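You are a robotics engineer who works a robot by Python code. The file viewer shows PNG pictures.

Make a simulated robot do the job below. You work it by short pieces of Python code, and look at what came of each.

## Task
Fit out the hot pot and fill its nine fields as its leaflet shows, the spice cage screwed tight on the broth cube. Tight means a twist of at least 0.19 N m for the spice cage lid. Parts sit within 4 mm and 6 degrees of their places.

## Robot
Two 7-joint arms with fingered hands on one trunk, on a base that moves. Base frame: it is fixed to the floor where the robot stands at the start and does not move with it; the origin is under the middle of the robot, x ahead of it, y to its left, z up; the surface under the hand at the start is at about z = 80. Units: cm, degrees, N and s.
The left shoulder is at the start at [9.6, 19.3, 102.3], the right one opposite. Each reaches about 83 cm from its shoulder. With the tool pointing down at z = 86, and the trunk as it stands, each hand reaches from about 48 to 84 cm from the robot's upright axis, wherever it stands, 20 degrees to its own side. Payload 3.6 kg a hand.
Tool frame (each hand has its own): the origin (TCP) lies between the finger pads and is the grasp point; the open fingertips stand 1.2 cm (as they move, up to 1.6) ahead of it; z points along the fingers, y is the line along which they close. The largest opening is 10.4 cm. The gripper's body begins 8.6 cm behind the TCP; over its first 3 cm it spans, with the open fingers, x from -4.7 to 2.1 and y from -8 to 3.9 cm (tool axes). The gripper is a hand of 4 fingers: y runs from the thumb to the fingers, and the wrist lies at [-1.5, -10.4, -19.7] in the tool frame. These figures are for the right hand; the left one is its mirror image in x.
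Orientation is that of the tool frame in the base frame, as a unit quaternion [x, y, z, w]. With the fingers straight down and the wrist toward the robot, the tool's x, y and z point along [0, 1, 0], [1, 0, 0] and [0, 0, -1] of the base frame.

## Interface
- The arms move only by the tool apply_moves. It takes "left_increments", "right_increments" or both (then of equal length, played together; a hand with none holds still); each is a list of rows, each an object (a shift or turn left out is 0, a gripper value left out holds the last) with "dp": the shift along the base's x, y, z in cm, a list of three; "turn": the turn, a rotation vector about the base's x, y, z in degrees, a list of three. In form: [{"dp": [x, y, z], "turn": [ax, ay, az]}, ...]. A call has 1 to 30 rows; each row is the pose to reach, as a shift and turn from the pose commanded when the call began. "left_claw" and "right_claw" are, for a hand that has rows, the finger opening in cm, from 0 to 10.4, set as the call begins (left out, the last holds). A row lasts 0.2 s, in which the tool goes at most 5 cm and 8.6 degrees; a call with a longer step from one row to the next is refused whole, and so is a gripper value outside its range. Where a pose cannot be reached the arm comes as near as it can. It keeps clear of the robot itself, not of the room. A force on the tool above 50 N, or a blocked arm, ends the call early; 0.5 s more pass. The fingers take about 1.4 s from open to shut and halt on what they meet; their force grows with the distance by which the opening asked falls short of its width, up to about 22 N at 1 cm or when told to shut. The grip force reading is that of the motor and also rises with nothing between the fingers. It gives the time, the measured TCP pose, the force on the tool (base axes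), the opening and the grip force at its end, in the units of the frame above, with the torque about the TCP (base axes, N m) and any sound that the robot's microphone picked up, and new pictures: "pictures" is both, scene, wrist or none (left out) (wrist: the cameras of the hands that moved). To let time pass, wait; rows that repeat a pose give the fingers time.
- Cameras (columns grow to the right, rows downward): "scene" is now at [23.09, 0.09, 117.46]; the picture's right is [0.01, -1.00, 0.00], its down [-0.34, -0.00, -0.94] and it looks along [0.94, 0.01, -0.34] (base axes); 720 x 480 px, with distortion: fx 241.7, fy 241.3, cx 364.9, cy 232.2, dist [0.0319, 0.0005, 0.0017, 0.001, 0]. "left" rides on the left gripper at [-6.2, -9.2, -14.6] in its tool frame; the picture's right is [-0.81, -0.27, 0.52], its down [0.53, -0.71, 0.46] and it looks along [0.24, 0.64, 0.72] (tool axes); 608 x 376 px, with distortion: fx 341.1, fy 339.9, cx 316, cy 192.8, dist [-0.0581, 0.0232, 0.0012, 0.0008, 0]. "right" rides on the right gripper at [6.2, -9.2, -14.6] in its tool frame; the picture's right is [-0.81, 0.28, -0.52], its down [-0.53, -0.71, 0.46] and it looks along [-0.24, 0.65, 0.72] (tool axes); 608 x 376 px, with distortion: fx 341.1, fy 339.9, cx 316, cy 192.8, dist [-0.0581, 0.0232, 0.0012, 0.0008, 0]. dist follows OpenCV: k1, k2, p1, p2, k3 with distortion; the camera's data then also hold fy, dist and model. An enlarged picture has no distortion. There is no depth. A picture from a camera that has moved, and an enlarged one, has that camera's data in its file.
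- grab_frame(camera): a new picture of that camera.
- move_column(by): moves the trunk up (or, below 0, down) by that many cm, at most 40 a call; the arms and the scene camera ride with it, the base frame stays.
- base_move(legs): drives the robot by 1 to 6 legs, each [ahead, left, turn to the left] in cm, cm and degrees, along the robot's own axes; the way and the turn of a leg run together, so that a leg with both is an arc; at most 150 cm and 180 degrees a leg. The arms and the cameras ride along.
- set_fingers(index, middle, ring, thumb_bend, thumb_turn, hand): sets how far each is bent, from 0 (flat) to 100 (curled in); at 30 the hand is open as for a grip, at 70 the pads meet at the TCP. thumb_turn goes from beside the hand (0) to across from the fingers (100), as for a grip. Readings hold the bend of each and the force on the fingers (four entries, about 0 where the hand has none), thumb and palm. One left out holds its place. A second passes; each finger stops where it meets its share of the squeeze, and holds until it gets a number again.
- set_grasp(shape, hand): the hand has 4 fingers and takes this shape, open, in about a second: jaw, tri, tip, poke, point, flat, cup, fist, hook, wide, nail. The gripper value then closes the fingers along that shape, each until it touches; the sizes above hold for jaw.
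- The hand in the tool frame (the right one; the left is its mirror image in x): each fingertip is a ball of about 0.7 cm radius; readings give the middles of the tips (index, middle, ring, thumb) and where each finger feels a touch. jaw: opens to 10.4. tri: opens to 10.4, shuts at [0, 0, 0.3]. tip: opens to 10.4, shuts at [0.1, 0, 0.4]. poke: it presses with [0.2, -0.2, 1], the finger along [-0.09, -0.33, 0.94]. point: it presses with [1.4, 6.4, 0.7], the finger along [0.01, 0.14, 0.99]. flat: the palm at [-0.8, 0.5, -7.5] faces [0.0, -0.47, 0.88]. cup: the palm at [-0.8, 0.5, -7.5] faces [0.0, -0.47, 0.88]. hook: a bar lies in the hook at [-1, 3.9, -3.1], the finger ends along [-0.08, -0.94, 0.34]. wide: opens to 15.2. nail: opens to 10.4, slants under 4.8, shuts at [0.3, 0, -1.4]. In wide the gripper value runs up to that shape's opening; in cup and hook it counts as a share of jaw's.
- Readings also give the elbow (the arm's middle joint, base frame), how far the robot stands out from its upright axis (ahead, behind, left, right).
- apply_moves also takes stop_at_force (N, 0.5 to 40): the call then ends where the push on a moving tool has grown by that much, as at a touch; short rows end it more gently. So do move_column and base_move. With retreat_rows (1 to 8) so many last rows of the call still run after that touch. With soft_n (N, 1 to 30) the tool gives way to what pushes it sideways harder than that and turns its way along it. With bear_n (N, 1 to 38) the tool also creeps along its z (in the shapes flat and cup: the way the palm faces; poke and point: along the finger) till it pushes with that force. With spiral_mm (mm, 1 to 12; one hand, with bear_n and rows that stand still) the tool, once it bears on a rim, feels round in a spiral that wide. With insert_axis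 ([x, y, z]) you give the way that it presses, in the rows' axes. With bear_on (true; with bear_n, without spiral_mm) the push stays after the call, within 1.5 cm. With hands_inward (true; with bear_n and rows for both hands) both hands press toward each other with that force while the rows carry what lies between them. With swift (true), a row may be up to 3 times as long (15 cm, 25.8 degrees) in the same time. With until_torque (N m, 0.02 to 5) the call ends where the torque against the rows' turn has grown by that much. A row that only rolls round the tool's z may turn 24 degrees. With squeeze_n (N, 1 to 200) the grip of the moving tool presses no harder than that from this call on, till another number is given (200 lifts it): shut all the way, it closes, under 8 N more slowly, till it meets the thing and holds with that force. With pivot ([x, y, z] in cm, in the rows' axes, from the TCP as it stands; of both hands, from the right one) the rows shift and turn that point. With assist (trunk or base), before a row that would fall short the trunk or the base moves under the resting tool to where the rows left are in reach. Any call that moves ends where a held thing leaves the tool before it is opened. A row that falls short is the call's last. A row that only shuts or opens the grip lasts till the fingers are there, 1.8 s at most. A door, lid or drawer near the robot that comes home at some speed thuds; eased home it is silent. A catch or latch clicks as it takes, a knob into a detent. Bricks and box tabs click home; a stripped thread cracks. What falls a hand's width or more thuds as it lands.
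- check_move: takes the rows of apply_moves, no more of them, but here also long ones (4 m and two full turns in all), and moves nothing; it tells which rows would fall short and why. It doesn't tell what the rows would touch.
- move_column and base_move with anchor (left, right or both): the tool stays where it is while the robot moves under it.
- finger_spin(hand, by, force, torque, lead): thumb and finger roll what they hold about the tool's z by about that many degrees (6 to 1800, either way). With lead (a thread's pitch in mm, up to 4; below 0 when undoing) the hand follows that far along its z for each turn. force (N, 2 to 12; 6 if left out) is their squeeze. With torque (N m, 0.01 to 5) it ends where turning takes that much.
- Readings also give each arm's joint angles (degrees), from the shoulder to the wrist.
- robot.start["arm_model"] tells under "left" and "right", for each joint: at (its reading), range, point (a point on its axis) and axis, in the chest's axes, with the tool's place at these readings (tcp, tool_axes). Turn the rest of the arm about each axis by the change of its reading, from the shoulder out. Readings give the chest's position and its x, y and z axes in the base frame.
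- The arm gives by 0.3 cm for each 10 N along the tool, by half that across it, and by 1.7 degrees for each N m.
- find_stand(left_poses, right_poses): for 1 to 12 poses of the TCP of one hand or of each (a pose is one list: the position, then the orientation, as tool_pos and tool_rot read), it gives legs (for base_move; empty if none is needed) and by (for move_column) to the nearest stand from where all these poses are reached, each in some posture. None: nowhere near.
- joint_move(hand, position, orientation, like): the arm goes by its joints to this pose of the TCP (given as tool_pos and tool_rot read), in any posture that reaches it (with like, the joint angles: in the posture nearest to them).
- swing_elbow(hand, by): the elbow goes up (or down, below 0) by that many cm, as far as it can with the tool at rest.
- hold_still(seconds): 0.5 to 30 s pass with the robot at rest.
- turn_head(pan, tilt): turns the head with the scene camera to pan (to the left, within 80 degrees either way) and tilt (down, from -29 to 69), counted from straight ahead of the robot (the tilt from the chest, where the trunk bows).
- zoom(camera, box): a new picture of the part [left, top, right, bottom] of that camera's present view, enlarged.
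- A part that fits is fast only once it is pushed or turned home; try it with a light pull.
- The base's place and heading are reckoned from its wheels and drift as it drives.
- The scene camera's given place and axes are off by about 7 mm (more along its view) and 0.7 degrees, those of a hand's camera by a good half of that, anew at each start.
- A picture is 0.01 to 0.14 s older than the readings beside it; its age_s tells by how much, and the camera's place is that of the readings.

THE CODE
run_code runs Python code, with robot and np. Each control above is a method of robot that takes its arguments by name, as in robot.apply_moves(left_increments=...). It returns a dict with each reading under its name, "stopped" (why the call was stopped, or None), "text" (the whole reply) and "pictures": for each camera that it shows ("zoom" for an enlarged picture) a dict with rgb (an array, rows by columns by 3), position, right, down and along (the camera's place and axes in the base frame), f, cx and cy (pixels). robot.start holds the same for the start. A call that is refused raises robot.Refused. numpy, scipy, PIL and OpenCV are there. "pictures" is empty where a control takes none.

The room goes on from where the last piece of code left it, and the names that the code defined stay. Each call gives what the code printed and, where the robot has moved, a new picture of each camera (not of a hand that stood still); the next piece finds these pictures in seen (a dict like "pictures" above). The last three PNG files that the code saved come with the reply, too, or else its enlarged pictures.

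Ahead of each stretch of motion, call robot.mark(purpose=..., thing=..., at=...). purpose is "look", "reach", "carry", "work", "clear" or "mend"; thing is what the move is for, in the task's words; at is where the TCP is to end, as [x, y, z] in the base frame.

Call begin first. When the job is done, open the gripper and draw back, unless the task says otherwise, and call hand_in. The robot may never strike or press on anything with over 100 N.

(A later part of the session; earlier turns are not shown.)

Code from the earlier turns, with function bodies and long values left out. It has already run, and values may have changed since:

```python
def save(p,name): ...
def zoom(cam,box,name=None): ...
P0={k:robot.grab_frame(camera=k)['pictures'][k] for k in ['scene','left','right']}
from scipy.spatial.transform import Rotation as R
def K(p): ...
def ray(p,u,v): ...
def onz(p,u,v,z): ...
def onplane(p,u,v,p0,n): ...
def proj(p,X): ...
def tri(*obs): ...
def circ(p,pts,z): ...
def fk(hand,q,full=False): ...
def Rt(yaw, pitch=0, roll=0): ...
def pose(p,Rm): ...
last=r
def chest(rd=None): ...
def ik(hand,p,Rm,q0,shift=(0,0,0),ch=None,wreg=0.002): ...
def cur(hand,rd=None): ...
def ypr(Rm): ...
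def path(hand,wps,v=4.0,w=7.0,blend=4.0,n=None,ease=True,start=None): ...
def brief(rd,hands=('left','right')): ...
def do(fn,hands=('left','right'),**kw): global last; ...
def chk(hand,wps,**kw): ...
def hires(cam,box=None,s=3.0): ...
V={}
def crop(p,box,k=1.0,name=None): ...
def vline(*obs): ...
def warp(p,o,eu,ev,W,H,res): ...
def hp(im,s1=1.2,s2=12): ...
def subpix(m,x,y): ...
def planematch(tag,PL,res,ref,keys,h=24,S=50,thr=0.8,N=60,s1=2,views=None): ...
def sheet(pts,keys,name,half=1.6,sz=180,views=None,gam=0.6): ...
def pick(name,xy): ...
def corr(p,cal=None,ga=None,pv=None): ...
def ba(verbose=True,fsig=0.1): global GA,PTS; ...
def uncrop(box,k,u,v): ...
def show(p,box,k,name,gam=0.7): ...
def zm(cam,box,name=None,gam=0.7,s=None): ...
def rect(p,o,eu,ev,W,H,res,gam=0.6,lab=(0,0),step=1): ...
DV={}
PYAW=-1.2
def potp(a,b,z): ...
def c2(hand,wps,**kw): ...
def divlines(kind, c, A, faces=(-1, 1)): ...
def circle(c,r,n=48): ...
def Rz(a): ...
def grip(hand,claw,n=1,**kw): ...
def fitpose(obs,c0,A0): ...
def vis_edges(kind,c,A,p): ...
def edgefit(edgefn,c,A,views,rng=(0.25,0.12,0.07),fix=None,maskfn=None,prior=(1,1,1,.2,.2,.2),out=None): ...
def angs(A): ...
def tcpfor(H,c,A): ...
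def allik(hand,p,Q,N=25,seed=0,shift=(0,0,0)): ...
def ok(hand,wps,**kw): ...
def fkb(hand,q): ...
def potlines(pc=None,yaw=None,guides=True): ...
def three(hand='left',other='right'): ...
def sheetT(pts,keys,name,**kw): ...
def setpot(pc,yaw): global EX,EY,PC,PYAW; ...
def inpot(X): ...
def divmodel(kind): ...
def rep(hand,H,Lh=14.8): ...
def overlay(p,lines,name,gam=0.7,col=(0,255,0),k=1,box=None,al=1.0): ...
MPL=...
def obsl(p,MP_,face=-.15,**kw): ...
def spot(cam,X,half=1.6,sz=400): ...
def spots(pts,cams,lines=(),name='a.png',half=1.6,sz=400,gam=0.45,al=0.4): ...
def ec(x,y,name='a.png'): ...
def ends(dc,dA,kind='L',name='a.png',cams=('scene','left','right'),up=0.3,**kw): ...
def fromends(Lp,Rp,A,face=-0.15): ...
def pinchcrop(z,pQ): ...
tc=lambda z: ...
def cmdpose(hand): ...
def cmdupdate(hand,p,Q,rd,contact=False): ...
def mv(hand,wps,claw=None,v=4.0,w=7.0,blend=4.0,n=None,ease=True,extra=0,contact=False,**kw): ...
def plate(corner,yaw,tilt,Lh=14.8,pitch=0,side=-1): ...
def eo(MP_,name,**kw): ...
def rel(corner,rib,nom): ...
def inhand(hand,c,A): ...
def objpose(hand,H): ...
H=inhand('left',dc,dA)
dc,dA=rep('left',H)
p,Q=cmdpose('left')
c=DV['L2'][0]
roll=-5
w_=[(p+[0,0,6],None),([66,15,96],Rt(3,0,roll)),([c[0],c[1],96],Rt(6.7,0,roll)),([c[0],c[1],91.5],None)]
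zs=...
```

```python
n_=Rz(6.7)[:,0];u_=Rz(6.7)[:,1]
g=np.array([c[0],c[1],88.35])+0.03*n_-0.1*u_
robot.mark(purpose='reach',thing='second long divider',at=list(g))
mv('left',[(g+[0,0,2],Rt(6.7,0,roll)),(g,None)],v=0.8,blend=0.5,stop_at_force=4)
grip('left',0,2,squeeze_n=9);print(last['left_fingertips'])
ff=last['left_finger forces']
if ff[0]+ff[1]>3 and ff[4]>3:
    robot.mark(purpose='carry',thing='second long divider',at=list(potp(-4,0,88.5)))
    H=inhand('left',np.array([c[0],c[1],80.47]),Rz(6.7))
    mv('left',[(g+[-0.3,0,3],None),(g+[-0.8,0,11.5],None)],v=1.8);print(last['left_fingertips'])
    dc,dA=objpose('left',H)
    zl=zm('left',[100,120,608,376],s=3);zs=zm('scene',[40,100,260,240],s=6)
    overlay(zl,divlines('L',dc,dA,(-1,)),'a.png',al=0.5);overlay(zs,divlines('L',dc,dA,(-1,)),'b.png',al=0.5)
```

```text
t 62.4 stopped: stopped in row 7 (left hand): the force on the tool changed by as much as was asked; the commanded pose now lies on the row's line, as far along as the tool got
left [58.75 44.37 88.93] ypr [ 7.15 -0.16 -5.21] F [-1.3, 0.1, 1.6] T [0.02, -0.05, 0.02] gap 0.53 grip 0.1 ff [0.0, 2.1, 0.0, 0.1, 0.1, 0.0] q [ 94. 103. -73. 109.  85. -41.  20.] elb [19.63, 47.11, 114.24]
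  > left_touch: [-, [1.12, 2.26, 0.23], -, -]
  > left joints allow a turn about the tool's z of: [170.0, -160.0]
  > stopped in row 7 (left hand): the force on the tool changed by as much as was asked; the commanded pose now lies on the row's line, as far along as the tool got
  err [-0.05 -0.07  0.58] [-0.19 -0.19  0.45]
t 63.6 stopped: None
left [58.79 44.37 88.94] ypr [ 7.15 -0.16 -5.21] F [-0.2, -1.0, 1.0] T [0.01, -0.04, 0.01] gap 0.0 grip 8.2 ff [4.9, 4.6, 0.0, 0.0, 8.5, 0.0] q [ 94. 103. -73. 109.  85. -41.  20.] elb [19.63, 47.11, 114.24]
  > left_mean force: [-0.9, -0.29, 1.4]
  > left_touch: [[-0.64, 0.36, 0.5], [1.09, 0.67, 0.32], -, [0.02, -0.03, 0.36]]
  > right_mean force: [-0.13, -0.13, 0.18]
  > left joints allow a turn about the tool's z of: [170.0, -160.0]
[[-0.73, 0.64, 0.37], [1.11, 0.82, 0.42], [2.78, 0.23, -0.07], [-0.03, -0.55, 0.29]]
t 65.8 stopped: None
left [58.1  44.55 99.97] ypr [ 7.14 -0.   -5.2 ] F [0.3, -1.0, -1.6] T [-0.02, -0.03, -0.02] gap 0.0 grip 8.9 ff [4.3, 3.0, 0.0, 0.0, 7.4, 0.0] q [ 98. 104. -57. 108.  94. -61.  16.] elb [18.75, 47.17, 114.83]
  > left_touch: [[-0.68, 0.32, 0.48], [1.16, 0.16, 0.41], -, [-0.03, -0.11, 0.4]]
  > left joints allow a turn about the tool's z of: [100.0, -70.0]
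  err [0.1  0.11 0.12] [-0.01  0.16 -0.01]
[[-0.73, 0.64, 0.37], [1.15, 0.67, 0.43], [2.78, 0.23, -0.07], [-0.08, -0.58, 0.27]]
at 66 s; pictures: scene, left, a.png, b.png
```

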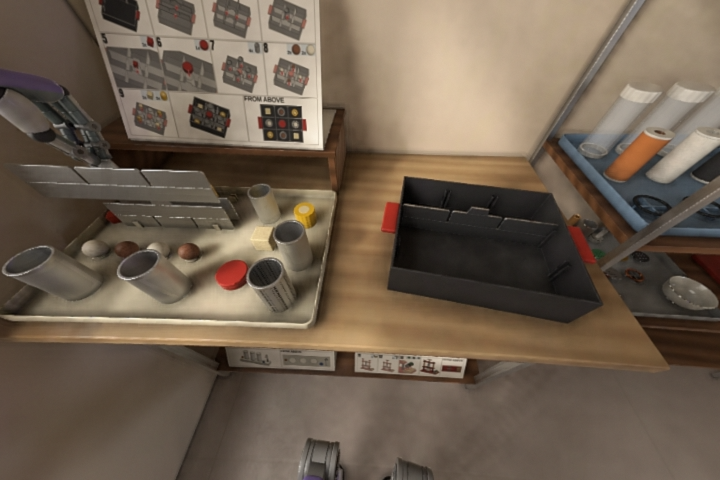

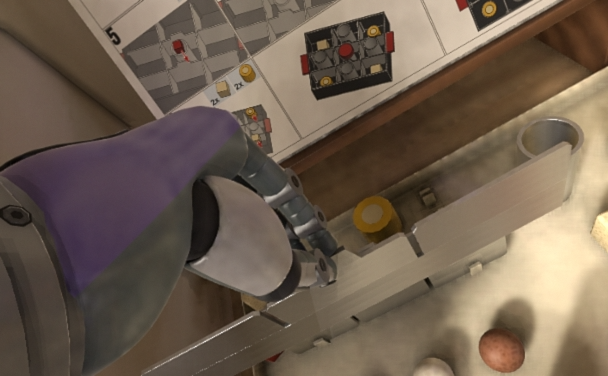

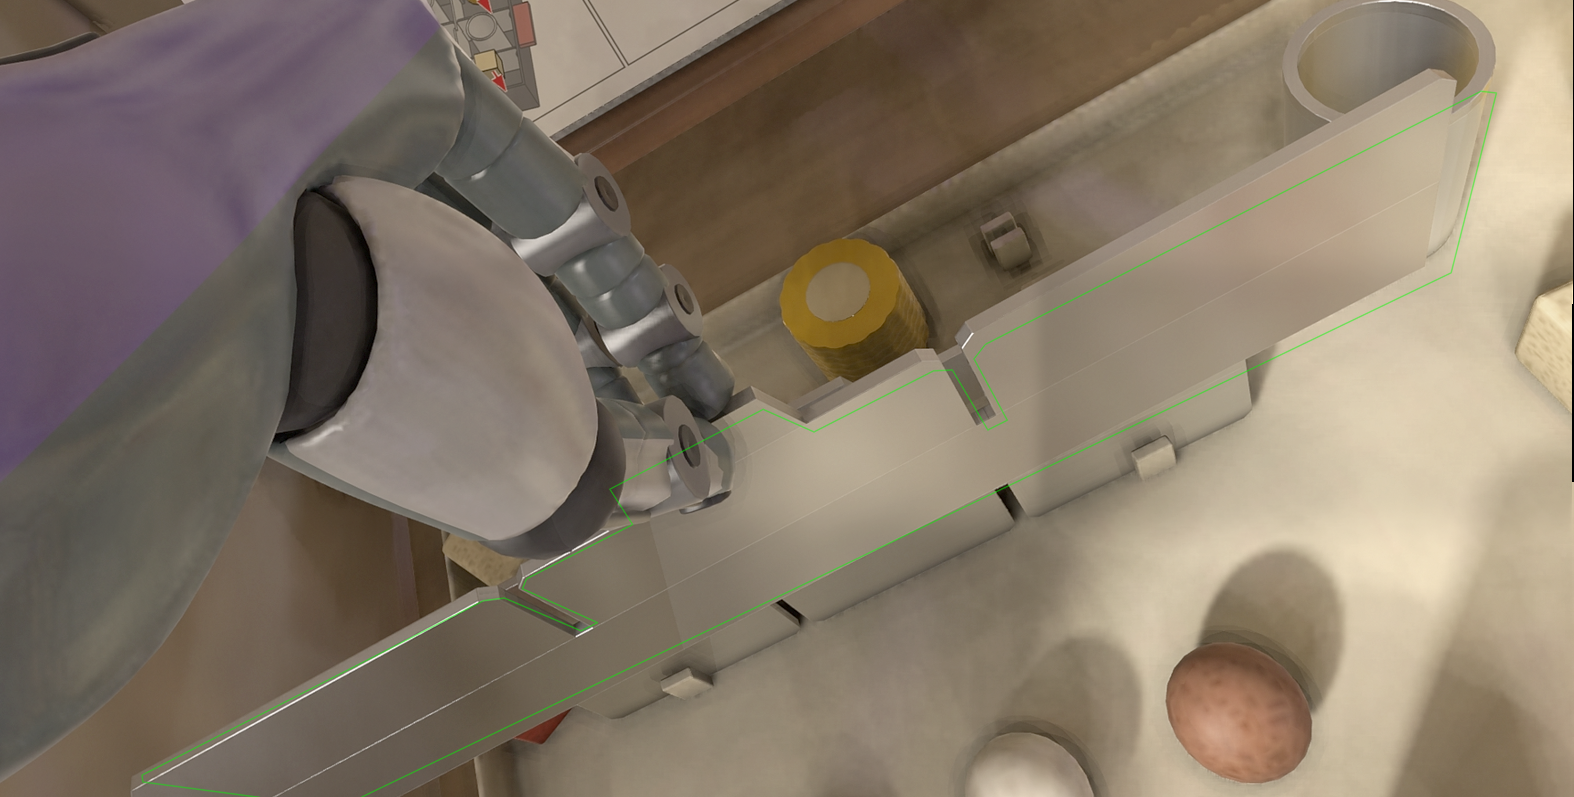

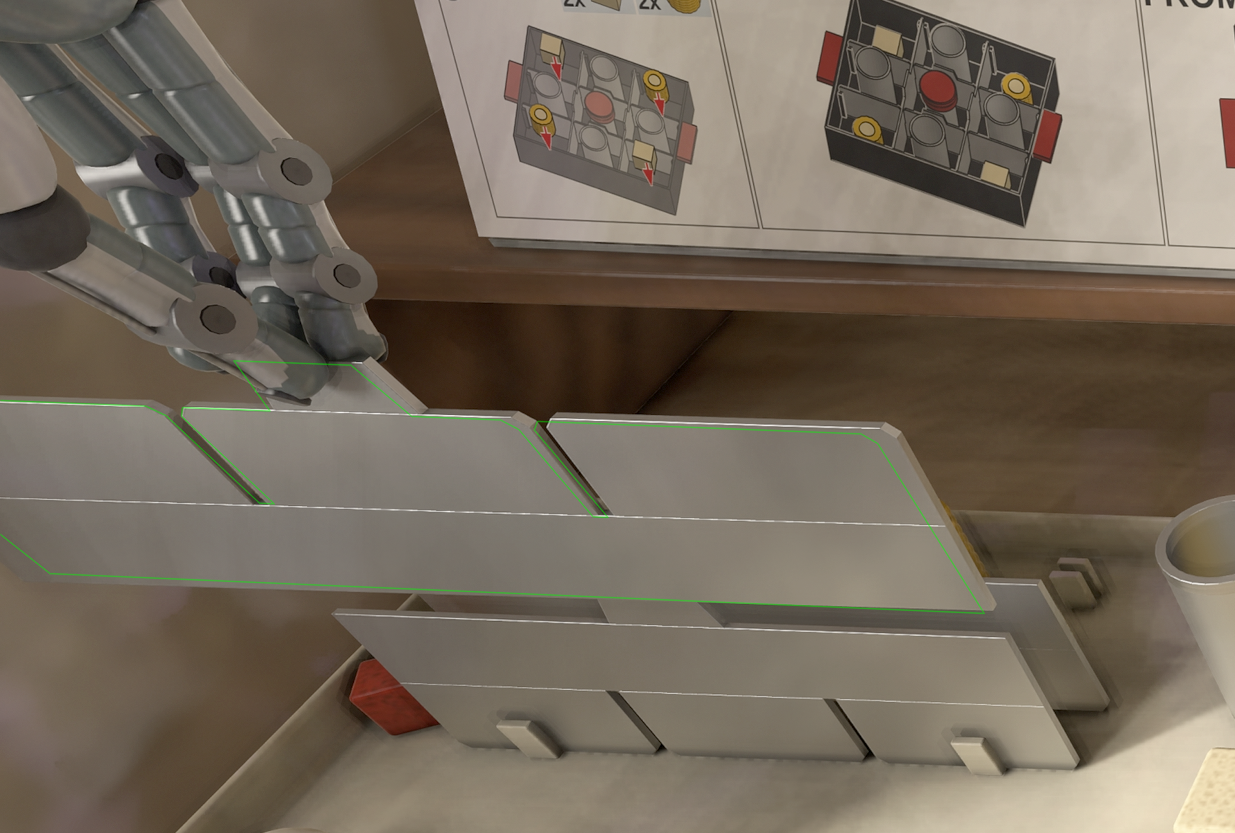

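```python
ob=obsl(zl,MPL,TR=(1456,81),MR=(1440,184),BR=(1426,268),SR=(985,419),tabR=(807,423),tabRT=(755,400),SL=(587,632))+obsl(zs,MPL,TR=(895,435),MR=(945,526),BR=(990,611),SR=(604,516),tabR=(418,414),SL=(262,505),BL=(50,580))
dc,dA=fitpose(ob,dc,dA);H=inhand('left',dc,dA);print(dc,angs(dA),H[0])
print(np.round([np.linalg.norm(proj(p,dc+dA@np.array(m))[0]-uv)/p['f']*1000 for p,m,uv in ob],1))
V['s9']=zs;V['l9']=zl
w_=[tcpfor(H,[61,15,92.3],Rz(2)),tcpfor(H,*plate(potp(-4,-13,91.5),PYAW,5)),tcpfor(H,*plate(potp(-4,-14.3,89.5),PYAW,6)),tcpfor(H,*plate(potp(-4,-14.45,86.75),PYAW,6))]
print(w_[-1][0],ypr(w_[-1][1]),ok('left',w_,v=3,w=4,blend=5))
```

```text
res 12.7
[58.03 44.83 91.31] [8.43 2.18 0.64] [1.11 0.01 8.54]
[ 1.1  1.6  0.4  2.4  1.   1.8  1.4  3.1  2.7  1.   1.1  1.4  1.2 12.7]
[ 61.2  -18.66  96.82] [-2.7  -2.13  0.21] OK
at 66 s; pictures: scene
```

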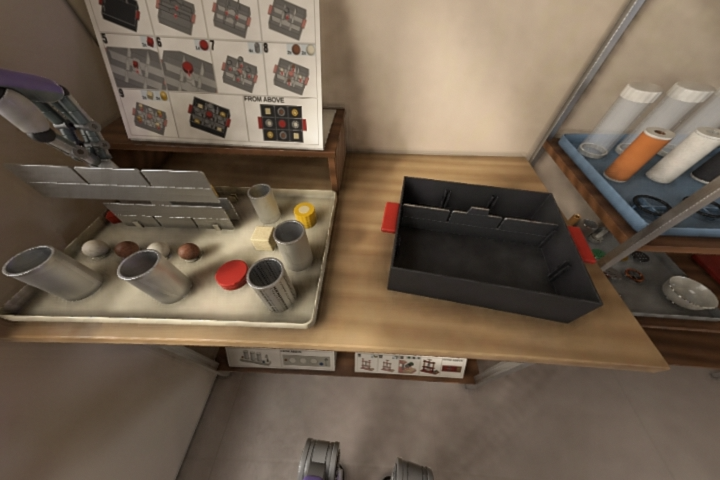

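```python
dc,dA=fitpose(ob[:-1],dc,dA);H=inhand('left',dc,dA);print(dc,angs(dA))
w_=[tcpfor(H,[61,15,92.3],Rz(2)),tcpfor(H,*plate(potp(-4,-13,91.5),PYAW,5)),tcpfor(H,*plate(potp(-4,-14.3,89.5),PYAW,6)),tcpfor(H,*plate(potp(-4,-14.42,86.75),PYAW,6))]
mv('left',w_,v=2.8,w=4,blend=5,extra=1)
dc,dA=rep('left',H);print(last['left_fingertips'])
ends(dc,dA)
```

```text
res 2.5
[57.99 44.82 91.33] [8.57 2.36 0.77]
t 71.5 stopped: None
left [ 61.25 -18.59  96.89] ypr [-3.   -2.19  0.14] F [0.3, -0.1, -0.5] T [0.01, 0.03, -0.03] gap 0.0 grip 9.0 ff [0.0, 0.0, 0.0, 0.0, 0.0, 0.0] q [130.  -2. -89. 100.  60. -96.  98.] elb [53.59, 12.11, 115.9]
  > left joints allow a turn about the tool's z of: [160.0, -50.0]
  err [0.04 0.02 0.09] [ 0.06  0.11 -0.15]
part: mid [-3.99  0.31 88.33] ang [-1.26  0.04  6.02] ends [-3.98 15.03 89.88] [ -4.   -14.41  86.77]
[[-0.61, 0.64, 0.34], [1.11, 0.4, 0.28], [2.8, 0.37, 0.03], [0.03, -0.09, 0.18]]
at 72 s; pictures: scene, left, a.png
```

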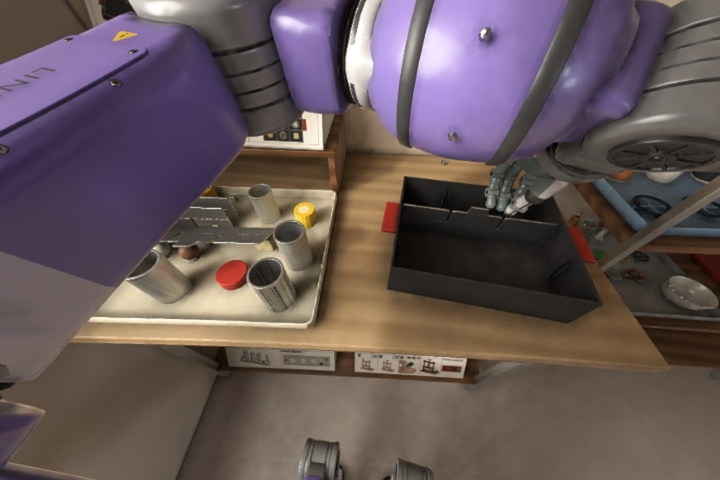

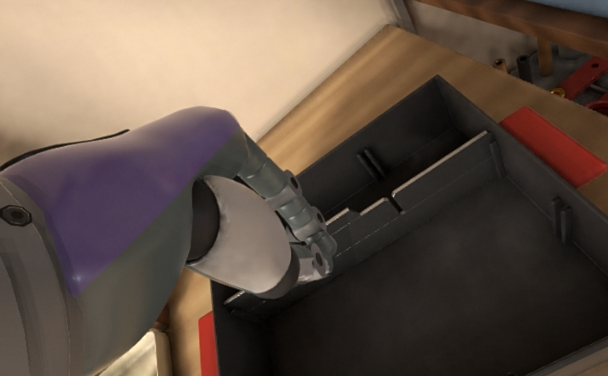

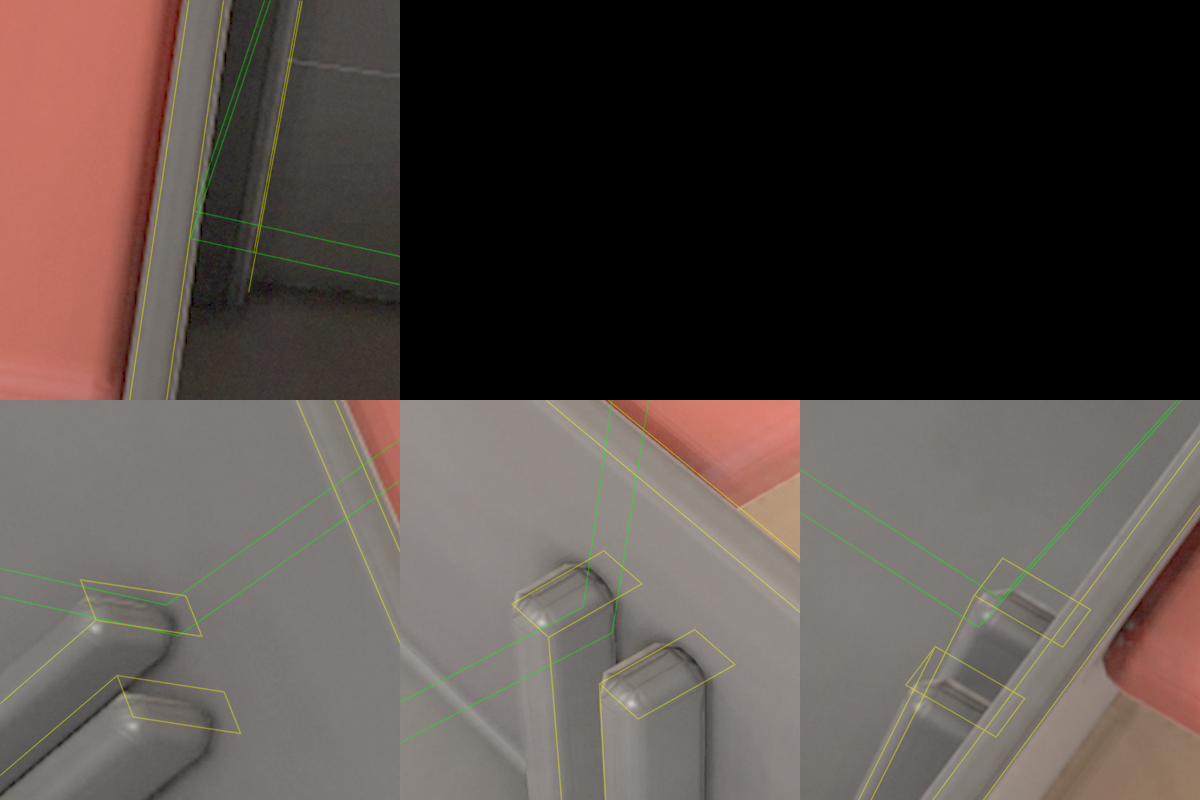

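```python
print(last['text'])
z=zm('scene',[100,170,330,330],'a.png',s=6)
```

```text
t: 71.5
left_tool_pos: [61.25, -18.59, 96.89]
left_tool_rot: [0.725, 0.688, 0.014, 0.013]
left_ft_force: [0.3, -0.1, -0.5]
left_torque: [0.01, 0.03, -0.03]
left_finger_gap: 0.0
left_grasp_force: 9.0
left_shape: jaw
left_bend: [70.0, 71.0, 71.0, 70.0, 100.0]
left_finger forces: [0.0, 0.0, 0.0, 0.0, 0.0, 0.0]
left_fingertips: [[-0.61, 0.64, 0.34], [1.11, 0.4, 0.28], [2.8, 0.37, 0.03], [0.03, -0.09, 0.18]]
left_joint angles: [130.0, -1.8, -88.7, 100.4, 59.6, -95.7, 97.5]
left_elbow: [53.59, 12.11, 115.9]
right_tool_pos: [52.53, -41.12, 112.11]
right_tool_rot: [0.707, 0.707, 0.0, 0.001]
right_ft_force: [-1.3, -1.1, 0.3]
right_torque: [0.04, -0.02, -0.02]
right_finger_gap: 10.34
right_grasp_force: 0.1
right_shape: jaw
right_bend: [30.0, 30.0, 30.0, 30.0, 97.0]
right_finger forces: [0.0, 0.0, 0.0, 0.0, 0.0, 0.0]
right_fingertips: [[0.61, 5.84, 0.31], [-1.15, 5.91, 0.4], [-2.82, 5.93, 0.03], [-0.01, -5.92, 0.11]]
right_joint angles: [140.4, 93.1, -63.2, 121.2, -84.8, 96.6, -151.5]
right_elbow: [22.82, -53.72, 112.89]
left joints allow a turn about the tool's z of: [160.0, -50.0]
trunk travel left (down, up): [-34.7, 18.9]
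robot x, y, heading: [14.89, -3.27, -0.3]
stands out: [51.1, 27.4, 26.0, 57.0]
chest position: [21.02, -3.07, 112.48]
chest axes: [[0.8501, -0.0023, -0.5267], [0.0027, 1.0, 0.0], [0.5267, -0.0014, 0.8501]]
head pan, tilt: [10.0, 50.1]
at 72 s; pictures: a.png
```

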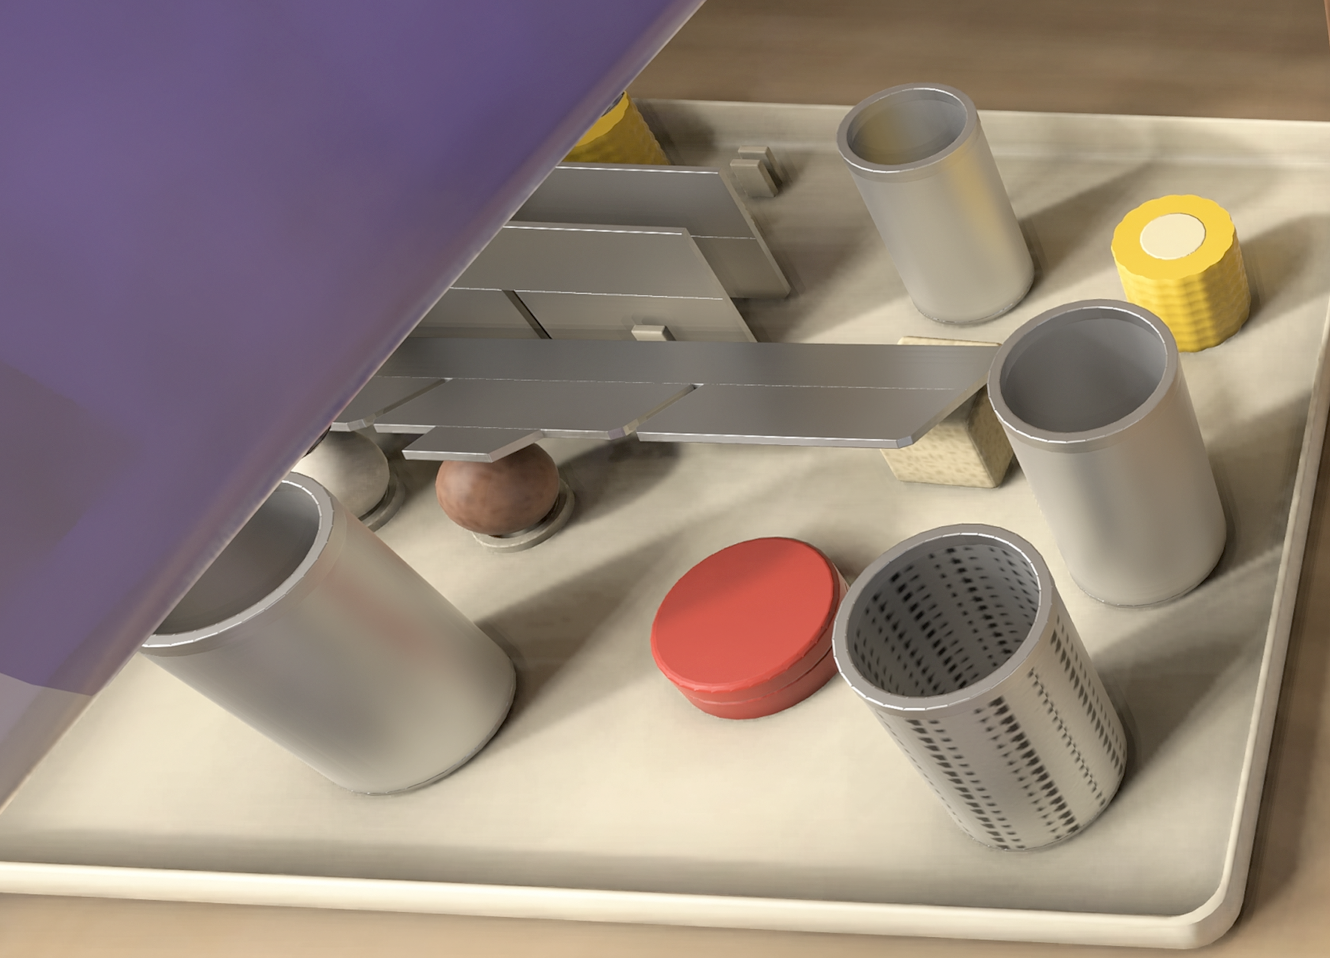

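```python
MPL['tabLT']=(1.6,8.2)
ob=obsl(z,MPL,face=.15,TR=(916,435),MR=(957,388),BR=(1001,347),SR=(697,385),SL=(446,379),tabRT=(491,456),tabLT=(402,451),tabR=(542,430),tabL=(437,426))
A0=R.from_euler('ZYX',[7,-85,0],degrees=True).as_matrix()
fc,fA=fitpose(ob,np.array([60,37,84.]),A0);print(fc,fA.T)
for k in('BL','TL','BR','TR','tabRT','tabLT'): print(k,fc+fA@np.r_[0,MPL[k]])
print(np.round([np.linalg.norm(proj(p,fc+fA@np.array(m))[0]-uv)/p['f']*1000 for p,m,uv in ob],1))
```

```text
res 6.8
[60.9  36.56 81.92] [[ 0.39  0.14  0.91]
 [-0.04  0.99 -0.13]
 [-0.92  0.01  0.39]]
BL [60.29 51.22 79.93]
TL [54.49 51.31 82.38]
BR [61.51 21.91 83.91]
TR [55.71 22.   86.36]
tabRT [53.42 35.1  85.33]
tabLT [53.29 38.27 84.9 ]
[6.8 1.2 3.9 1.9 1.  1.4 2.4 0.2 0.7]
at 72 s; pictures: none, as the robot has not moved
```

```python
def handcam(hand,p,Q):
    s=1 if hand=='left' else -1
    b=P0[hand];p0_,Q0_=cur(hand,robot.start)
    o={k:b[k] for k in('f','fy','cx','cy','dist')}
    o['position']=np.array(p)+Q@Q0_.T@(b['position']-p0_)
    for k in('right','down','along'):o[k]=Q@Q0_.T@b[k]
    return o
pts=np.array([fc+fA@np.r_[0,MPL[k]] for k in('BL','TL','BR','TR','tabRT')])
for p_,Q_ in [([50,50,104],Rt(0,0,0)),([48,48,104],Rt(-10,0,-8)),([48,46,104],Rt(0,-8,-8)),([50,46,104],Rt(-10,-10,-10))]:
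    print(p_,proj(handcam('left',p_,Q_),pts).round().tolist(),ok('left',[([62,-10,103],None),([62,25,104],Rt(-3,0,-4)),(p_,Q_)]))
```

```text
[50, 50, 104] [[386.0, 253.0], [399.0, 290.0], [616.0, 87.0], [678.0, 103.0], [548.0, 209.0]] OK
[48, 48, 104] [[331.0, 271.0], [345.0, 303.0], [508.0, 115.0], [550.0, 125.0], [467.0, 214.0]] OK
[48, 46, 104] [[317.0, 240.0], [325.0, 275.0], [524.0, 107.0], [564.0, 130.0], [457.0, 211.0]] OK
[50, 46, 104] [[304.0, 261.0], [320.0, 297.0], [486.0, 106.0], [528.0, 124.0], [442.0, 214.0]] OK
at 72 s; pictures: scene
```

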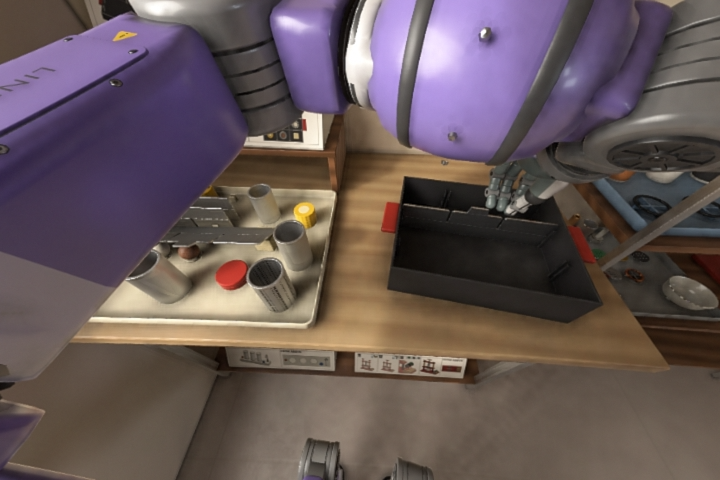

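```python
robot.mark(purpose='mend',thing='fallen second long divider',at=[48,51,103])
w_=[([62,-10,102],None),([62,28,103],Rt(-3,0,-4)),([48,51,103],Rt(-5,0,-4))]
print(ok('left',w_,blend=8))
mv('left',w_,claw=0.8,blend=8)
zl=zm('left',[300,40,608,376],s=4);zs=zm('scene',[80,170,300,310],s=6)
overlay(zl,divlines('L',fc,fA,(1,)),'a.png',al=0.4);overlay(zs,divlines('L',fc,fA,(1,)),'b.png',al=0.4);
```

```text
OK
t 76.2 stopped: None
left [ 48.01  51.19 103.06] ypr [-5.36  0.14 -3.9 ] F [0.2, 0.5, -0.2] T [-0.03, -0.01, -0.04] gap 0.74 grip 0.0 ff [0.0, 0.0, 0.1, 0.0, 0.0, 0.1] q [133. 113. -75. 100. 104. -81. -15.] elb [13.39, 45.75, 110.42]
  > left joints allow a turn about the tool's z of: [70.0, -90.0]
  err [0.01 0.19 0.06] [ 0.11  0.13 -0.36]
at 76 s; pictures: scene, left, a.png, b.png
```

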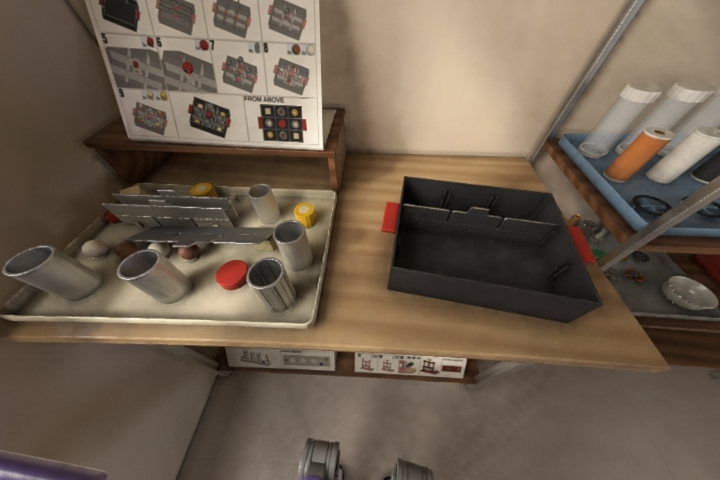

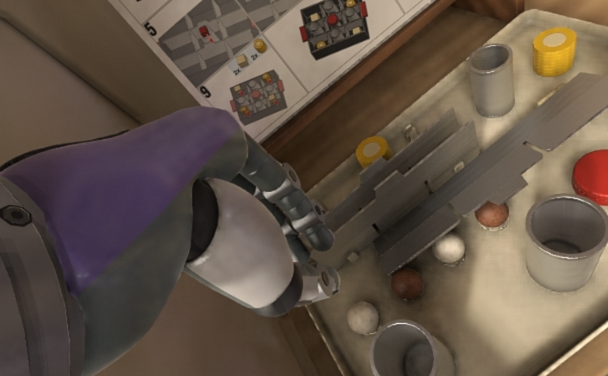

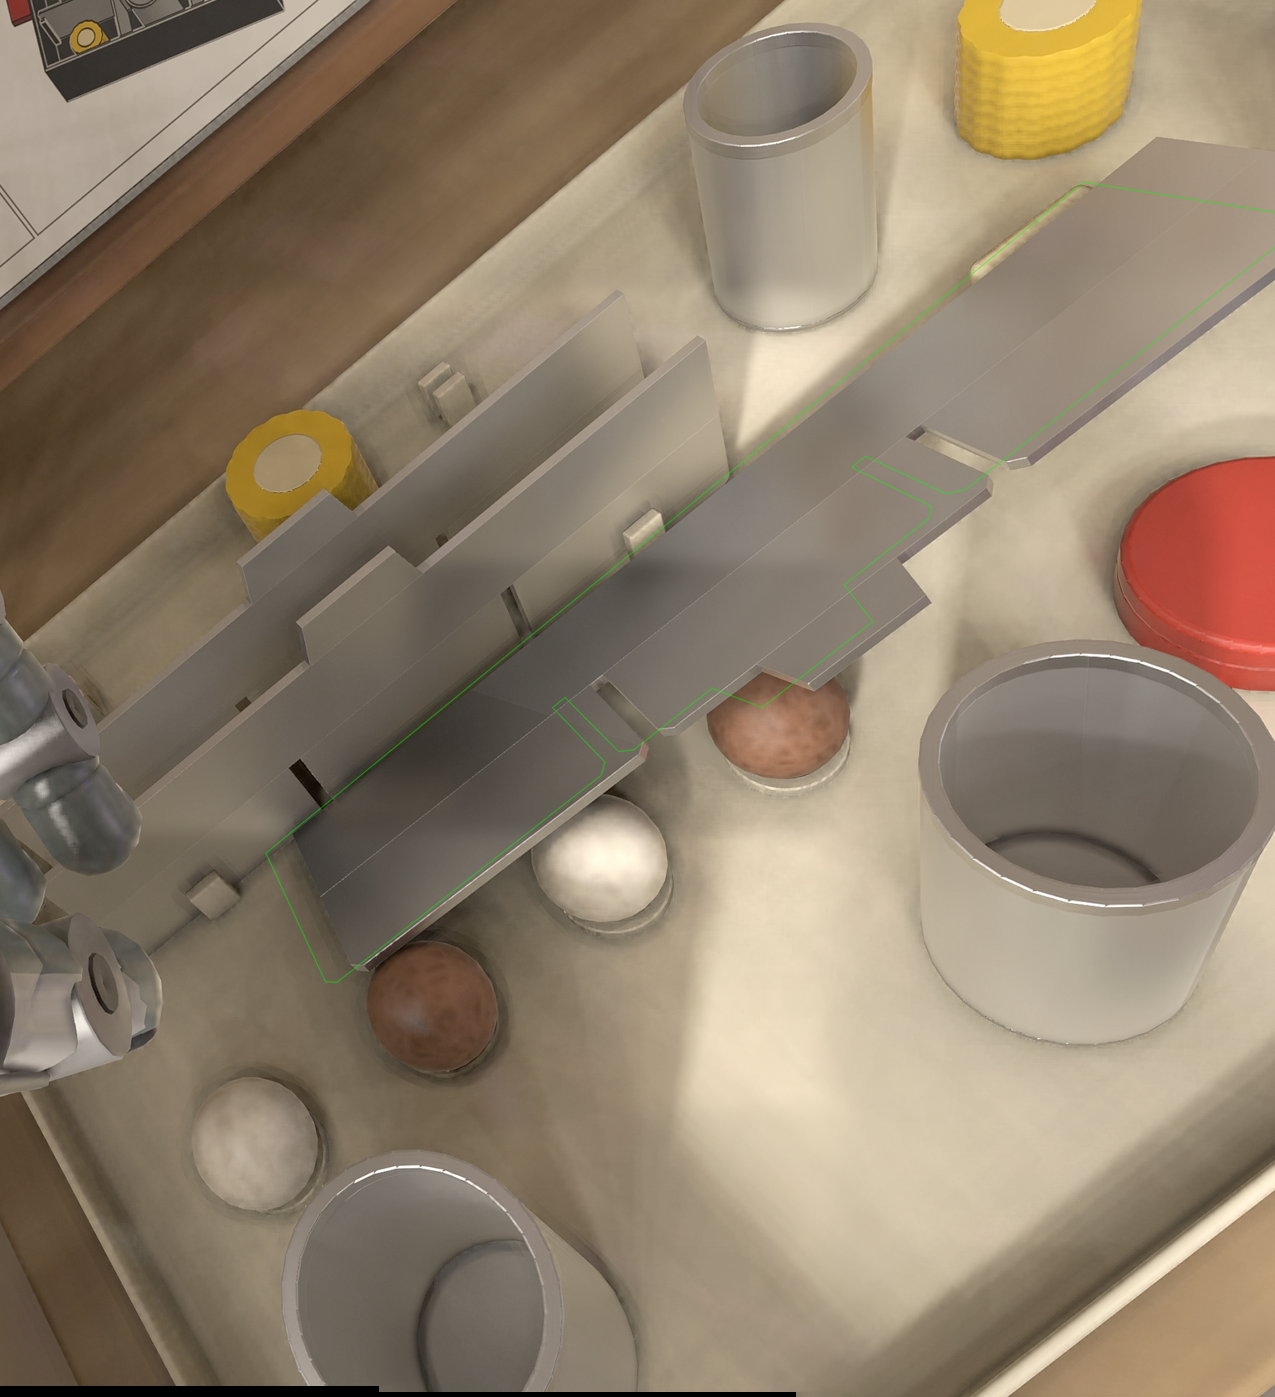

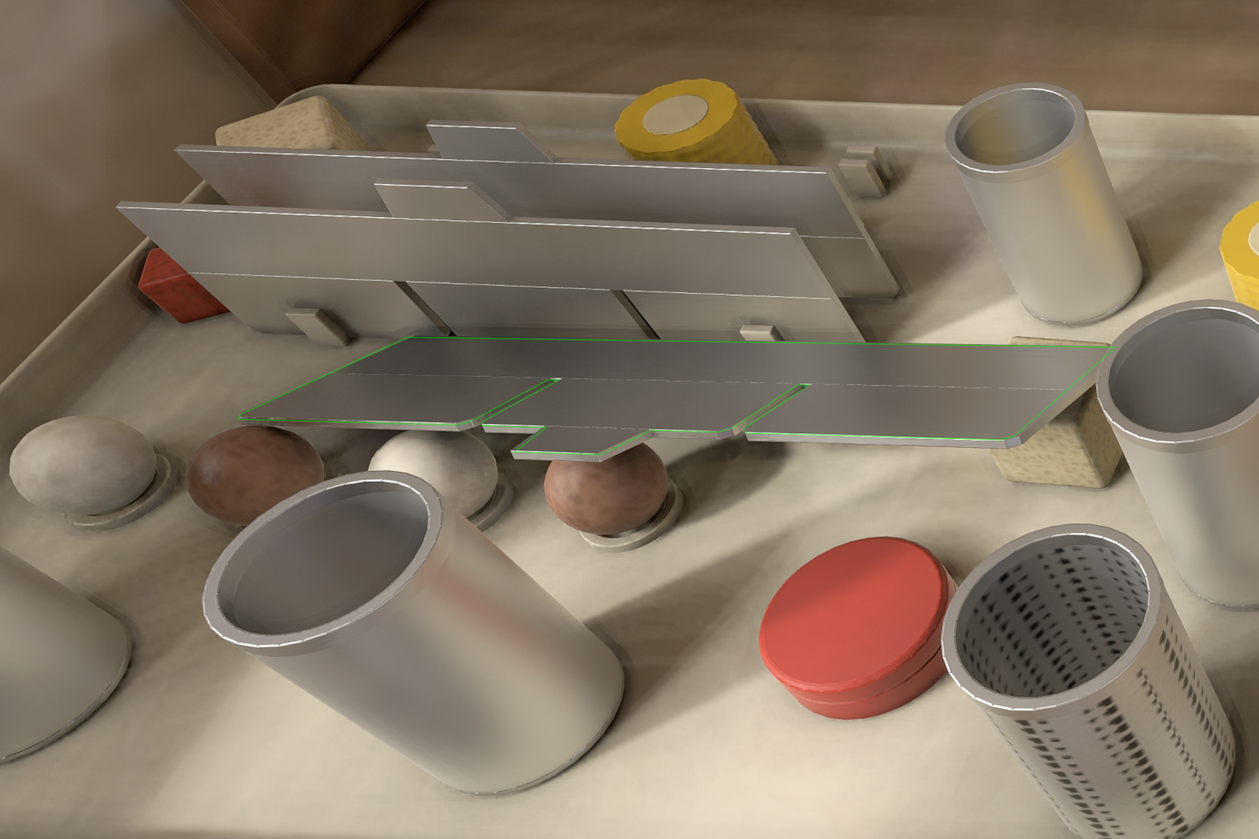

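```python
ob=obsl(zs,MPL,face=.15,BL=(412,337),TL=(241,415),ML=(334,374),MR=(1057,389),BR=(1110,346),SR=(806,385),SL=(555,379),tabRT=(598,456),tabLT=(511,451),tabR=(650,430),tabL=(545,426))+obsl(zl,MPL,face=.15,BL=(291,834),ML=(321,897),TL=(352,963),SL=(598,686),tabL=(757,668),tabLT=(808,684),tabRT=(923,594),tabR=(898,557),SR=(915,432),BR=(1157,138))
fc,fA=fitpose(ob,fc,fA);print(fc,fA.T,np.degrees(np.arcsin(fA[2,2])))
for k in('BL','TL','BR','TR','tabRT','tabLT'): print(k,fc+fA@np.r_[0,MPL[k]])
OB={}
for n,a,b in [('ballA',(606,487),(778,720)),('ballB',(434,473),(599,859)),('ballC',(255,475),(432,1006)),('ballD',(83,465),(255,1143)),('cupM',(323,559),(1100,773))]:
    OB[n],e=tri((zs,*a),(zl,*b));print(n,OB[n],e)
print(circ(zl,[(920,765),(1100,641),(1100,905),(975,678),(975,862),(1220,680)],89.6),circ(zl,[(283,1300),(410,1151),(562,1320),(310,1200),(510,1200)],89.6))
print('ball r',[np.linalg.norm(ray(zl,367,1006)[1]-ray(zl,497,1006)[1])/2*np.linalg.norm(OB['ballC']-zl['position'])])
```

```text
res 10.2
[60.26 35.45 82.85] [[ 0.4   0.15  0.9 ]
 [-0.02  0.99 -0.15]
 [-0.92  0.04  0.4 ]] 23.393709233083033
BL [59.93 50.07 80.58]
TL [54.15 50.33 83.08]
BR [60.59 20.83 85.13]
TR [54.81 21.09 87.63]
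tabRT [52.77 34.21 86.35]
tabLT [52.7  37.37 85.86]
ballA [54.18 37.46 82.06] [0.04 0.04]
ballB [53.57 43.36 82.2 ] [0.08 0.08]
ballC [52.52 49.21 82.22] [0.02 0.02]
ballD [51.88 55.21 82.23] [0. 0.]
cupM [46.69 35.93 89.66] [0.02 0.02]
(array([46.8 , 35.93]), np.float64(5.42), np.float64(0.049)) (array([44.97, 52.  ]), np.float64(5.39), np.float64(0.036))
ball r [np.float64(1.6778217980899275)]
at 76 s; pictures: none, as the robot has not moved
```

```python
X,e=tri((V['l9'],688,445),(V['s9'],217,319));pq=(np.array([58.1,44.55,99.97]),Rt(7.14,0,-5.2));print('thumb IP',pq[1].T@(X-pq[0]),e)
X,e=tri((V['l9'],560,510),(V['s9'],35,232));print('thumb MCP',pq[1].T@(X-pq[0]),e)
def spheres(hand,g,ring=True):
    h=g/2+0.7;S=[(0,-h,.3,.8),(0,-h*.8-1.6,-1.2,1.0),(0,-h*.5-3.0,-2.6,1.0),(0,-h*.25-4.3,-4,1.4),(-.2,-5.3,-6.5,2.1),(-.5,-5.5,-9.5,2.4),(-1.3,-4,-12,3.6),(-1.5,-7,-16,3.8),(-1.5,-10.4,-19.7,5.3),(6.2,-9.2,-14.6,2.8),(0,1,-9,2.4),(-2.6,1,-9.5,2.4),(-2.6,-3,-10.5,2.4)]
    for x in ([.7,-1.1,-2.8] if ring else [.85,-.85]):
        S+=[(x,h,.35,.78),(x,h*.8+1.05,-1.3,.9),(x*1.15,h*.55+2.2,-3.7,1.0),(x*1.2,h*.3+2.0,-6,1.0)]
    S=np.array(S,float)
    if hand=='left':S[:,0]*=-1
    return S
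def dcyl(X,c,r,zt):
    d=np.linalg.norm(X[:,:2]-np.array(c[:2]),axis=1)-r;h=X[:,2]-zt
    return np.where((d>0)&(h>0),np.hypot(d,h),np.maximum(d,h))
def clear(hand,p,Q,g,things,ring=True):
    S=spheres(hand,g,ring);X=p+S[:,:3]@Q.T;out={}
    for n,t in things.items():
        d=(dcyl(X,*t) if len(t)==3 else np.linalg.norm(X-t[0],axis=1)-t[1])-S[:,3];out[n]=(round(d.min(),1),int(d.argmin()))
    return out
TH=dict(M=((46.75,35.93),2.75,89.65),perf=((48.4,16.7),2.8,89.65),B=((56.6,16.2),2.8,89.65),lid=((51,26.7),2.85,82.4),ballA=(OB['ballA'],1.68),floor=((50,30),100,80.5))
n_=fA[:,0];gp=fc+fA@np.array([0,0,6.7])
for yaw in (30,38,46):
  for pit in (42,50):
    for roll in (0,-10):
        Q=Rt(yaw,pit,roll);zz=fA.T@Q[:,2]
        print(yaw,pit,roll,'mis',round(np.degrees(np.arccos(Q[:,1]@n_))),'x.n',round(Q[:,0]@n_,2),'phi',round(np.degrees(np.arctan2(zz[1],-zz[2]))),clear('right',gp,Q,2.2,TH))
```

```text
thumb IP [-0.76 -1.32 -1.68] [0.01 0.01]
thumb MCP [-0.1  -2.66 -4.59] [0.26 0.26]
30 42 0 mis 23 x.n -0.07 phi 28 {'M': (np.float64(-0.3), 4), 'perf': (np.float64(6.1), 7), 'B': (np.float64(10.5), 12), 'lid': (np.float64(3.1), 3), 'ballA': (np.float64(0.8), 0), 'floor': (np.float64(2.8), 0)}
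30 42 -10 mis 23 x.n -0.14 phi 17 {'M': (np.float64(-1.3), 4), 'perf': (np.float64(8.6), 6), 'B': (np.float64(12.4), 12), 'lid': (np.float64(3.7), 3), 'ballA': (np.float64(0.8), 0), 'floor': (np.float64(2.8), 0)}
30 50 0 mis 16 x.n -0.07 phi 29 {'M': (np.float64(-0.3), 3), 'perf': (np.float64(5.8), 7), 'B': (np.float64(10.5), 12), 'lid': (np.float64(2.5), 4), 'ballA': (np.float64(0.5), 0), 'floor': (np.float64(2.5), 1)}
30 50 -10 mis 16 x.n -0.11 phi 18 {'M': (np.float64(-1.3), 4), 'perf': (np.float64(8.3), 6), 'B': (np.float64(12.4), 11), 'lid': (np.float64(3.3), 3), 'ballA': (np.float64(0.6), 0), 'floor': (np.float64(2.4), 1)}
38 42 0 mis 25 x.n -0.13 phi 34 {'M': (np.float64(0.6), 3), 'perf': (np.float64(3.7), 8), 'B': (np.float64(9.3), 12), 'lid': (np.float64(2.5), 3), 'ballA': (np.float64(0.8), 0), 'floor': (np.float64(2.8), 0)}
38 42 -10 mis 25 x.n -0.19 phi 23 {'M': (np.float64(-0.3), 4), 'perf': (np.float64(6.6), 8), 'B': (np.float64(11.1), 12), 'lid': (np.float64(3.0), 3), 'ballA': (np.float64(0.9), 0), 'floor': (np.float64(2.8), 0)}
38 50 0 mis 17 x.n -0.13 phi 35 {'M': (np.float64(0.6), 3), 'perf': (np.float64(3.3), 8), 'B': (np.float64(9.1), 12), 'lid': (np.float64(1.8), 4), 'ballA': (np.float64(0.6), 0), 'floor': (np.float64(2.5), 1)}
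38 50 -10 mis 17 x.n -0.17 phi 25 {'M': (np.float64(-0.2), 4), 'perf': (np.float64(6.2), 7), 'B': (np.float64(11.0), 12), 'lid': (np.float64(2.5), 4), 'ballA': (np.float64(0.6), 0), 'floor': (np.float64(2.4), 1)}
46 42 0 mis 27 x.n -0.18 phi 40 {'M': (np.float64(1.4), 3), 'perf': (np.float64(1.2), 8), 'B': (np.float64(7.9), 6), 'lid': (np.float64(2.1), 3), 'ballA': (np.float64(0.9), 0), 'floor': (np.float64(2.8), 0)}
46 42 -10 mis 27 x.n -0.25 phi 29 {'M': (np.float64(0.7), 4), 'perf': (np.float64(4.1), 8), 'B': (np.float64(9.8), 12), 'lid': (np.float64(2.4), 3), 'ballA': (np.float64(0.9), 0), 'floor': (np.float64(2.8), 0)}
46 50 0 mis 20 x.n -0.18 phi 41 {'M': (np.float64(1.3), 10), 'perf': (np.float64(0.6), 8), 'B': (np.float64(7.7), 6), 'lid': (np.float64(1.3), 4), 'ballA': (np.float64(0.7), 0), 'floor': (np.float64(2.5), 1)}
46 50 -10 mis 20 x.n -0.23 phi 31 {'M': (np.float64(0.3), 10), 'perf': (np.float64(3.7), 8), 'B': (np.float64(9.6), 12), 'lid': (np.float64(1.7), 4), 'ballA': (np.float64(0.7), 0), 'floor': (np.float64(2.4), 1)}
at 76 s; pictures: none, as the robot has not moved
```

```python
def spheres(hand,g,ring=True):
    h=g/2+0.7;S=[(0,-h,.3,.8),(0,-h*.8-1.0,-1.7,1.0),(0,-h*.65-1.8,-3.1,1.0),(0,-h*.5-2.6,-4.6,1.45),(-.2,-h*.25-3.9,-6.8,2.1),(-.5,-5.0,-9.5,2.4),(-1.3,-4,-12,3.6),(-1.5,-7,-16,3.8),(-1.5,-10.4,-19.7,5.3),(6.2,-9.2,-14.6,2.8),(0,1,-9,2.4),(-2.6,1,-9.5,2.4),(-2.6,-3,-10.5,2.4)]
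    for x in ([.7,-1.1,-2.8] if ring else [.85,-.85]):
        S+=[(x,h,.35,.78),(x,h*.8+1.05,-1.3,.9),(x*1.15,h*.55+2.2,-3.7,1.0),(x*1.2,h*.3+2.0,-6,1.0)]
    S=np.array(S,float)
    if hand=='left':S[:,0]*=-1
    return S
def clear(hand,p,Q,g,things,ring=True):
    S=spheres(hand,g,ring);X=p+S[:,:3]@Q.T;out=[]
    for n,t in things.items():
        d=(dcyl(X,*t) if len(t)==3 else np.linalg.norm(X-t[0],axis=1)-t[1])-S[:,3];out.append(f'{n} {d.min():.1f}[{d.argmin()}]')
    return ', '.join(out)
for yaw,pit,roll in [(38,54,0),(42,54,0),(42,58,-5),(46,54,-5),(42,48,0)]:
    Q=Rt(yaw,pit,roll);zz=fA.T@Q[:,2]
    print(yaw,pit,roll,'mis',round(np.degrees(np.arccos(Q[:,1]@n_))),'x.n',round(Q[:,0]@n_,2),'phi',round(np.degrees(np.arctan2(zz[1],-zz[2]))),clear('right',gp,Q,2.2,TH))
    pre=gp-4*Q[:,2]
    print('   pre',clear('right',pre,Q,2.2,TH))
    c2('right',[([58,-5,108],Rt(25,25,0)),(pre+[0,-3,10],Q),(pre,Q),(gp,Q)])
    q,e,pts=ik('right',gp,Q,np.array([90,0,-60,70,-90,30,-130.]));print('   ',np.round(q),round(e,2),pts[3],pts[5])
```

```text
38 54 0 mis 14 x.n -0.13 phi 35 M 0.4[10], perf 3.4[7], B 9.1[12], lid 2.1[4], ballA 0.5[0], floor 2.6[0]
   pre M 1.0[1], perf 4.1[6], B 9.7[12], lid 4.2[1], ballA 4.3[0], floor 4.9[0]
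right hand would fall short: row 4, 5, 6, 7, 8, 9, 10, 11, 12, 13, 14 (row 4: joint 4 at its end (1 is at the shoulder); short by 3.3 cm and 3.0 degrees; no clear posture reaches the last pose from here; it does with the base 0.0 cm ahead and 10.0 to the left; it does with the tool turned by [-2.0, 12.0, 9.0] degrees about the base axes; with assist the robot looks for a place from which the rows are in reach)
    [  59.  -15.  -60.   74. -163.   10. -171.] 15.09 [ 37.49 -11.74  85.95] [51.53 13.47 88.26]
42 54 0 mis 15 x.n -0.16 phi 39 M 0.8[10], perf 2.1[8], B 8.4[12], lid 1.8[4], ballA 0.5[0], floor 2.6[0]
   pre M 1.4[1], perf 3.1[6], B 8.7[12], lid 4.1[1], ballA 4.3[0], floor 4.9[0]
right hand would fall short: row 4, 5, 6, 7, 8, 9, 10, 11, 12, 13, 14 (row 4: joint 4 at its end (1 is at the shoulder); short by 3.3 cm and 3.0 degrees; the last pose is in reach with the trunk moved by -10.0 cm; with assist the robot looks for a place from which the rows are in reach)
    [  60.  -15.  -61.   75. -163.   11. -171.] 13.3 [ 37.71 -11.86  86.02] [51.22 13.61 88.53]
42 58 -5 mis 12 x.n -0.17 phi 34 M -0.0[10], perf 3.6[7], B 9.3[12], lid 1.6[4], ballA 0.4[0], floor 1.4[8]
   pre M 0.9[1], perf 4.2[6], B 10.0[12], lid 3.9[1], ballA 4.1[0], floor 3.5[8]
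right hand would fall short: row 4, 5, 6, 7, 8, 9, 10, 11, 12, 13, 14 (row 4: joint 4 at its end (1 is at the shoulder); short by 3.3 cm and 3.0 degrees; no clear posture reaches the last pose from here; it does with the base 0.0 cm ahead and 10.0 to the left; it does with the tool turned by [-5.0, 24.0, 17.0] degrees about the base axes; with assist the robot looks for a place from which the rows are in reach)
    [  61.  -15.  -62.   71. -163.    5. -171.] 15.86 [ 38.15 -12.04  86.22] [51.95 13.39 87.22]
46 54 -5 mis 17 x.n -0.2 phi 37 M 0.5[10], perf 2.2[8], B 8.6[12], lid 1.8[4], ballA 0.5[0], floor 2.6[0]
   pre M 1.3[1], perf 3.4[6], B 9.1[12], lid 4.1[1], ballA 4.3[0], floor 4.9[0]
right hand would fall short: row 4, 5, 6, 7, 8, 9, 10, 11, 12, 13, 14 (row 4: joint 4 at its end (1 is at the shoulder); short by 3.3 cm and 3.0 degrees; the last pose is in reach with the trunk moved by -10.0 cm; with assist the robot looks for a place from which the rows are in reach)
    [  62.  -14.  -62.   75. -163.   13. -171.] 13.8 [ 38.69 -12.09  86.54] [51.64 13.65 89.33]
42 48 0 mis 20 x.n -0.16 phi 38 M 0.9[3], perf 2.0[8], B 8.5[12], lid 2.6[4], ballA 0.7[0], floor 2.7[0]
   pre M 1.4[1], perf 3.8[7], B 9.0[12], lid 4.6[1], ballA 4.5[0], floor 5.4[0]
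right hand would fall short: row 4, 5, 6, 7, 8, 9, 10, 11, 12, 13, 14 (row 4: joint 4 at its end (1 is at the shoulder); short by 3.3 cm and 3.0 degrees; the last pose is in reach with the trunk moved by -10.0 cm; with assist the robot looks for a place from which the rows are in reach)
    [  61.  -16.  -60.   77. -163.   21. -171.] 12.91 [ 38.12 -11.33  86.51] [51.33 14.02 91.08]
at 76 s; pictures: scene
```

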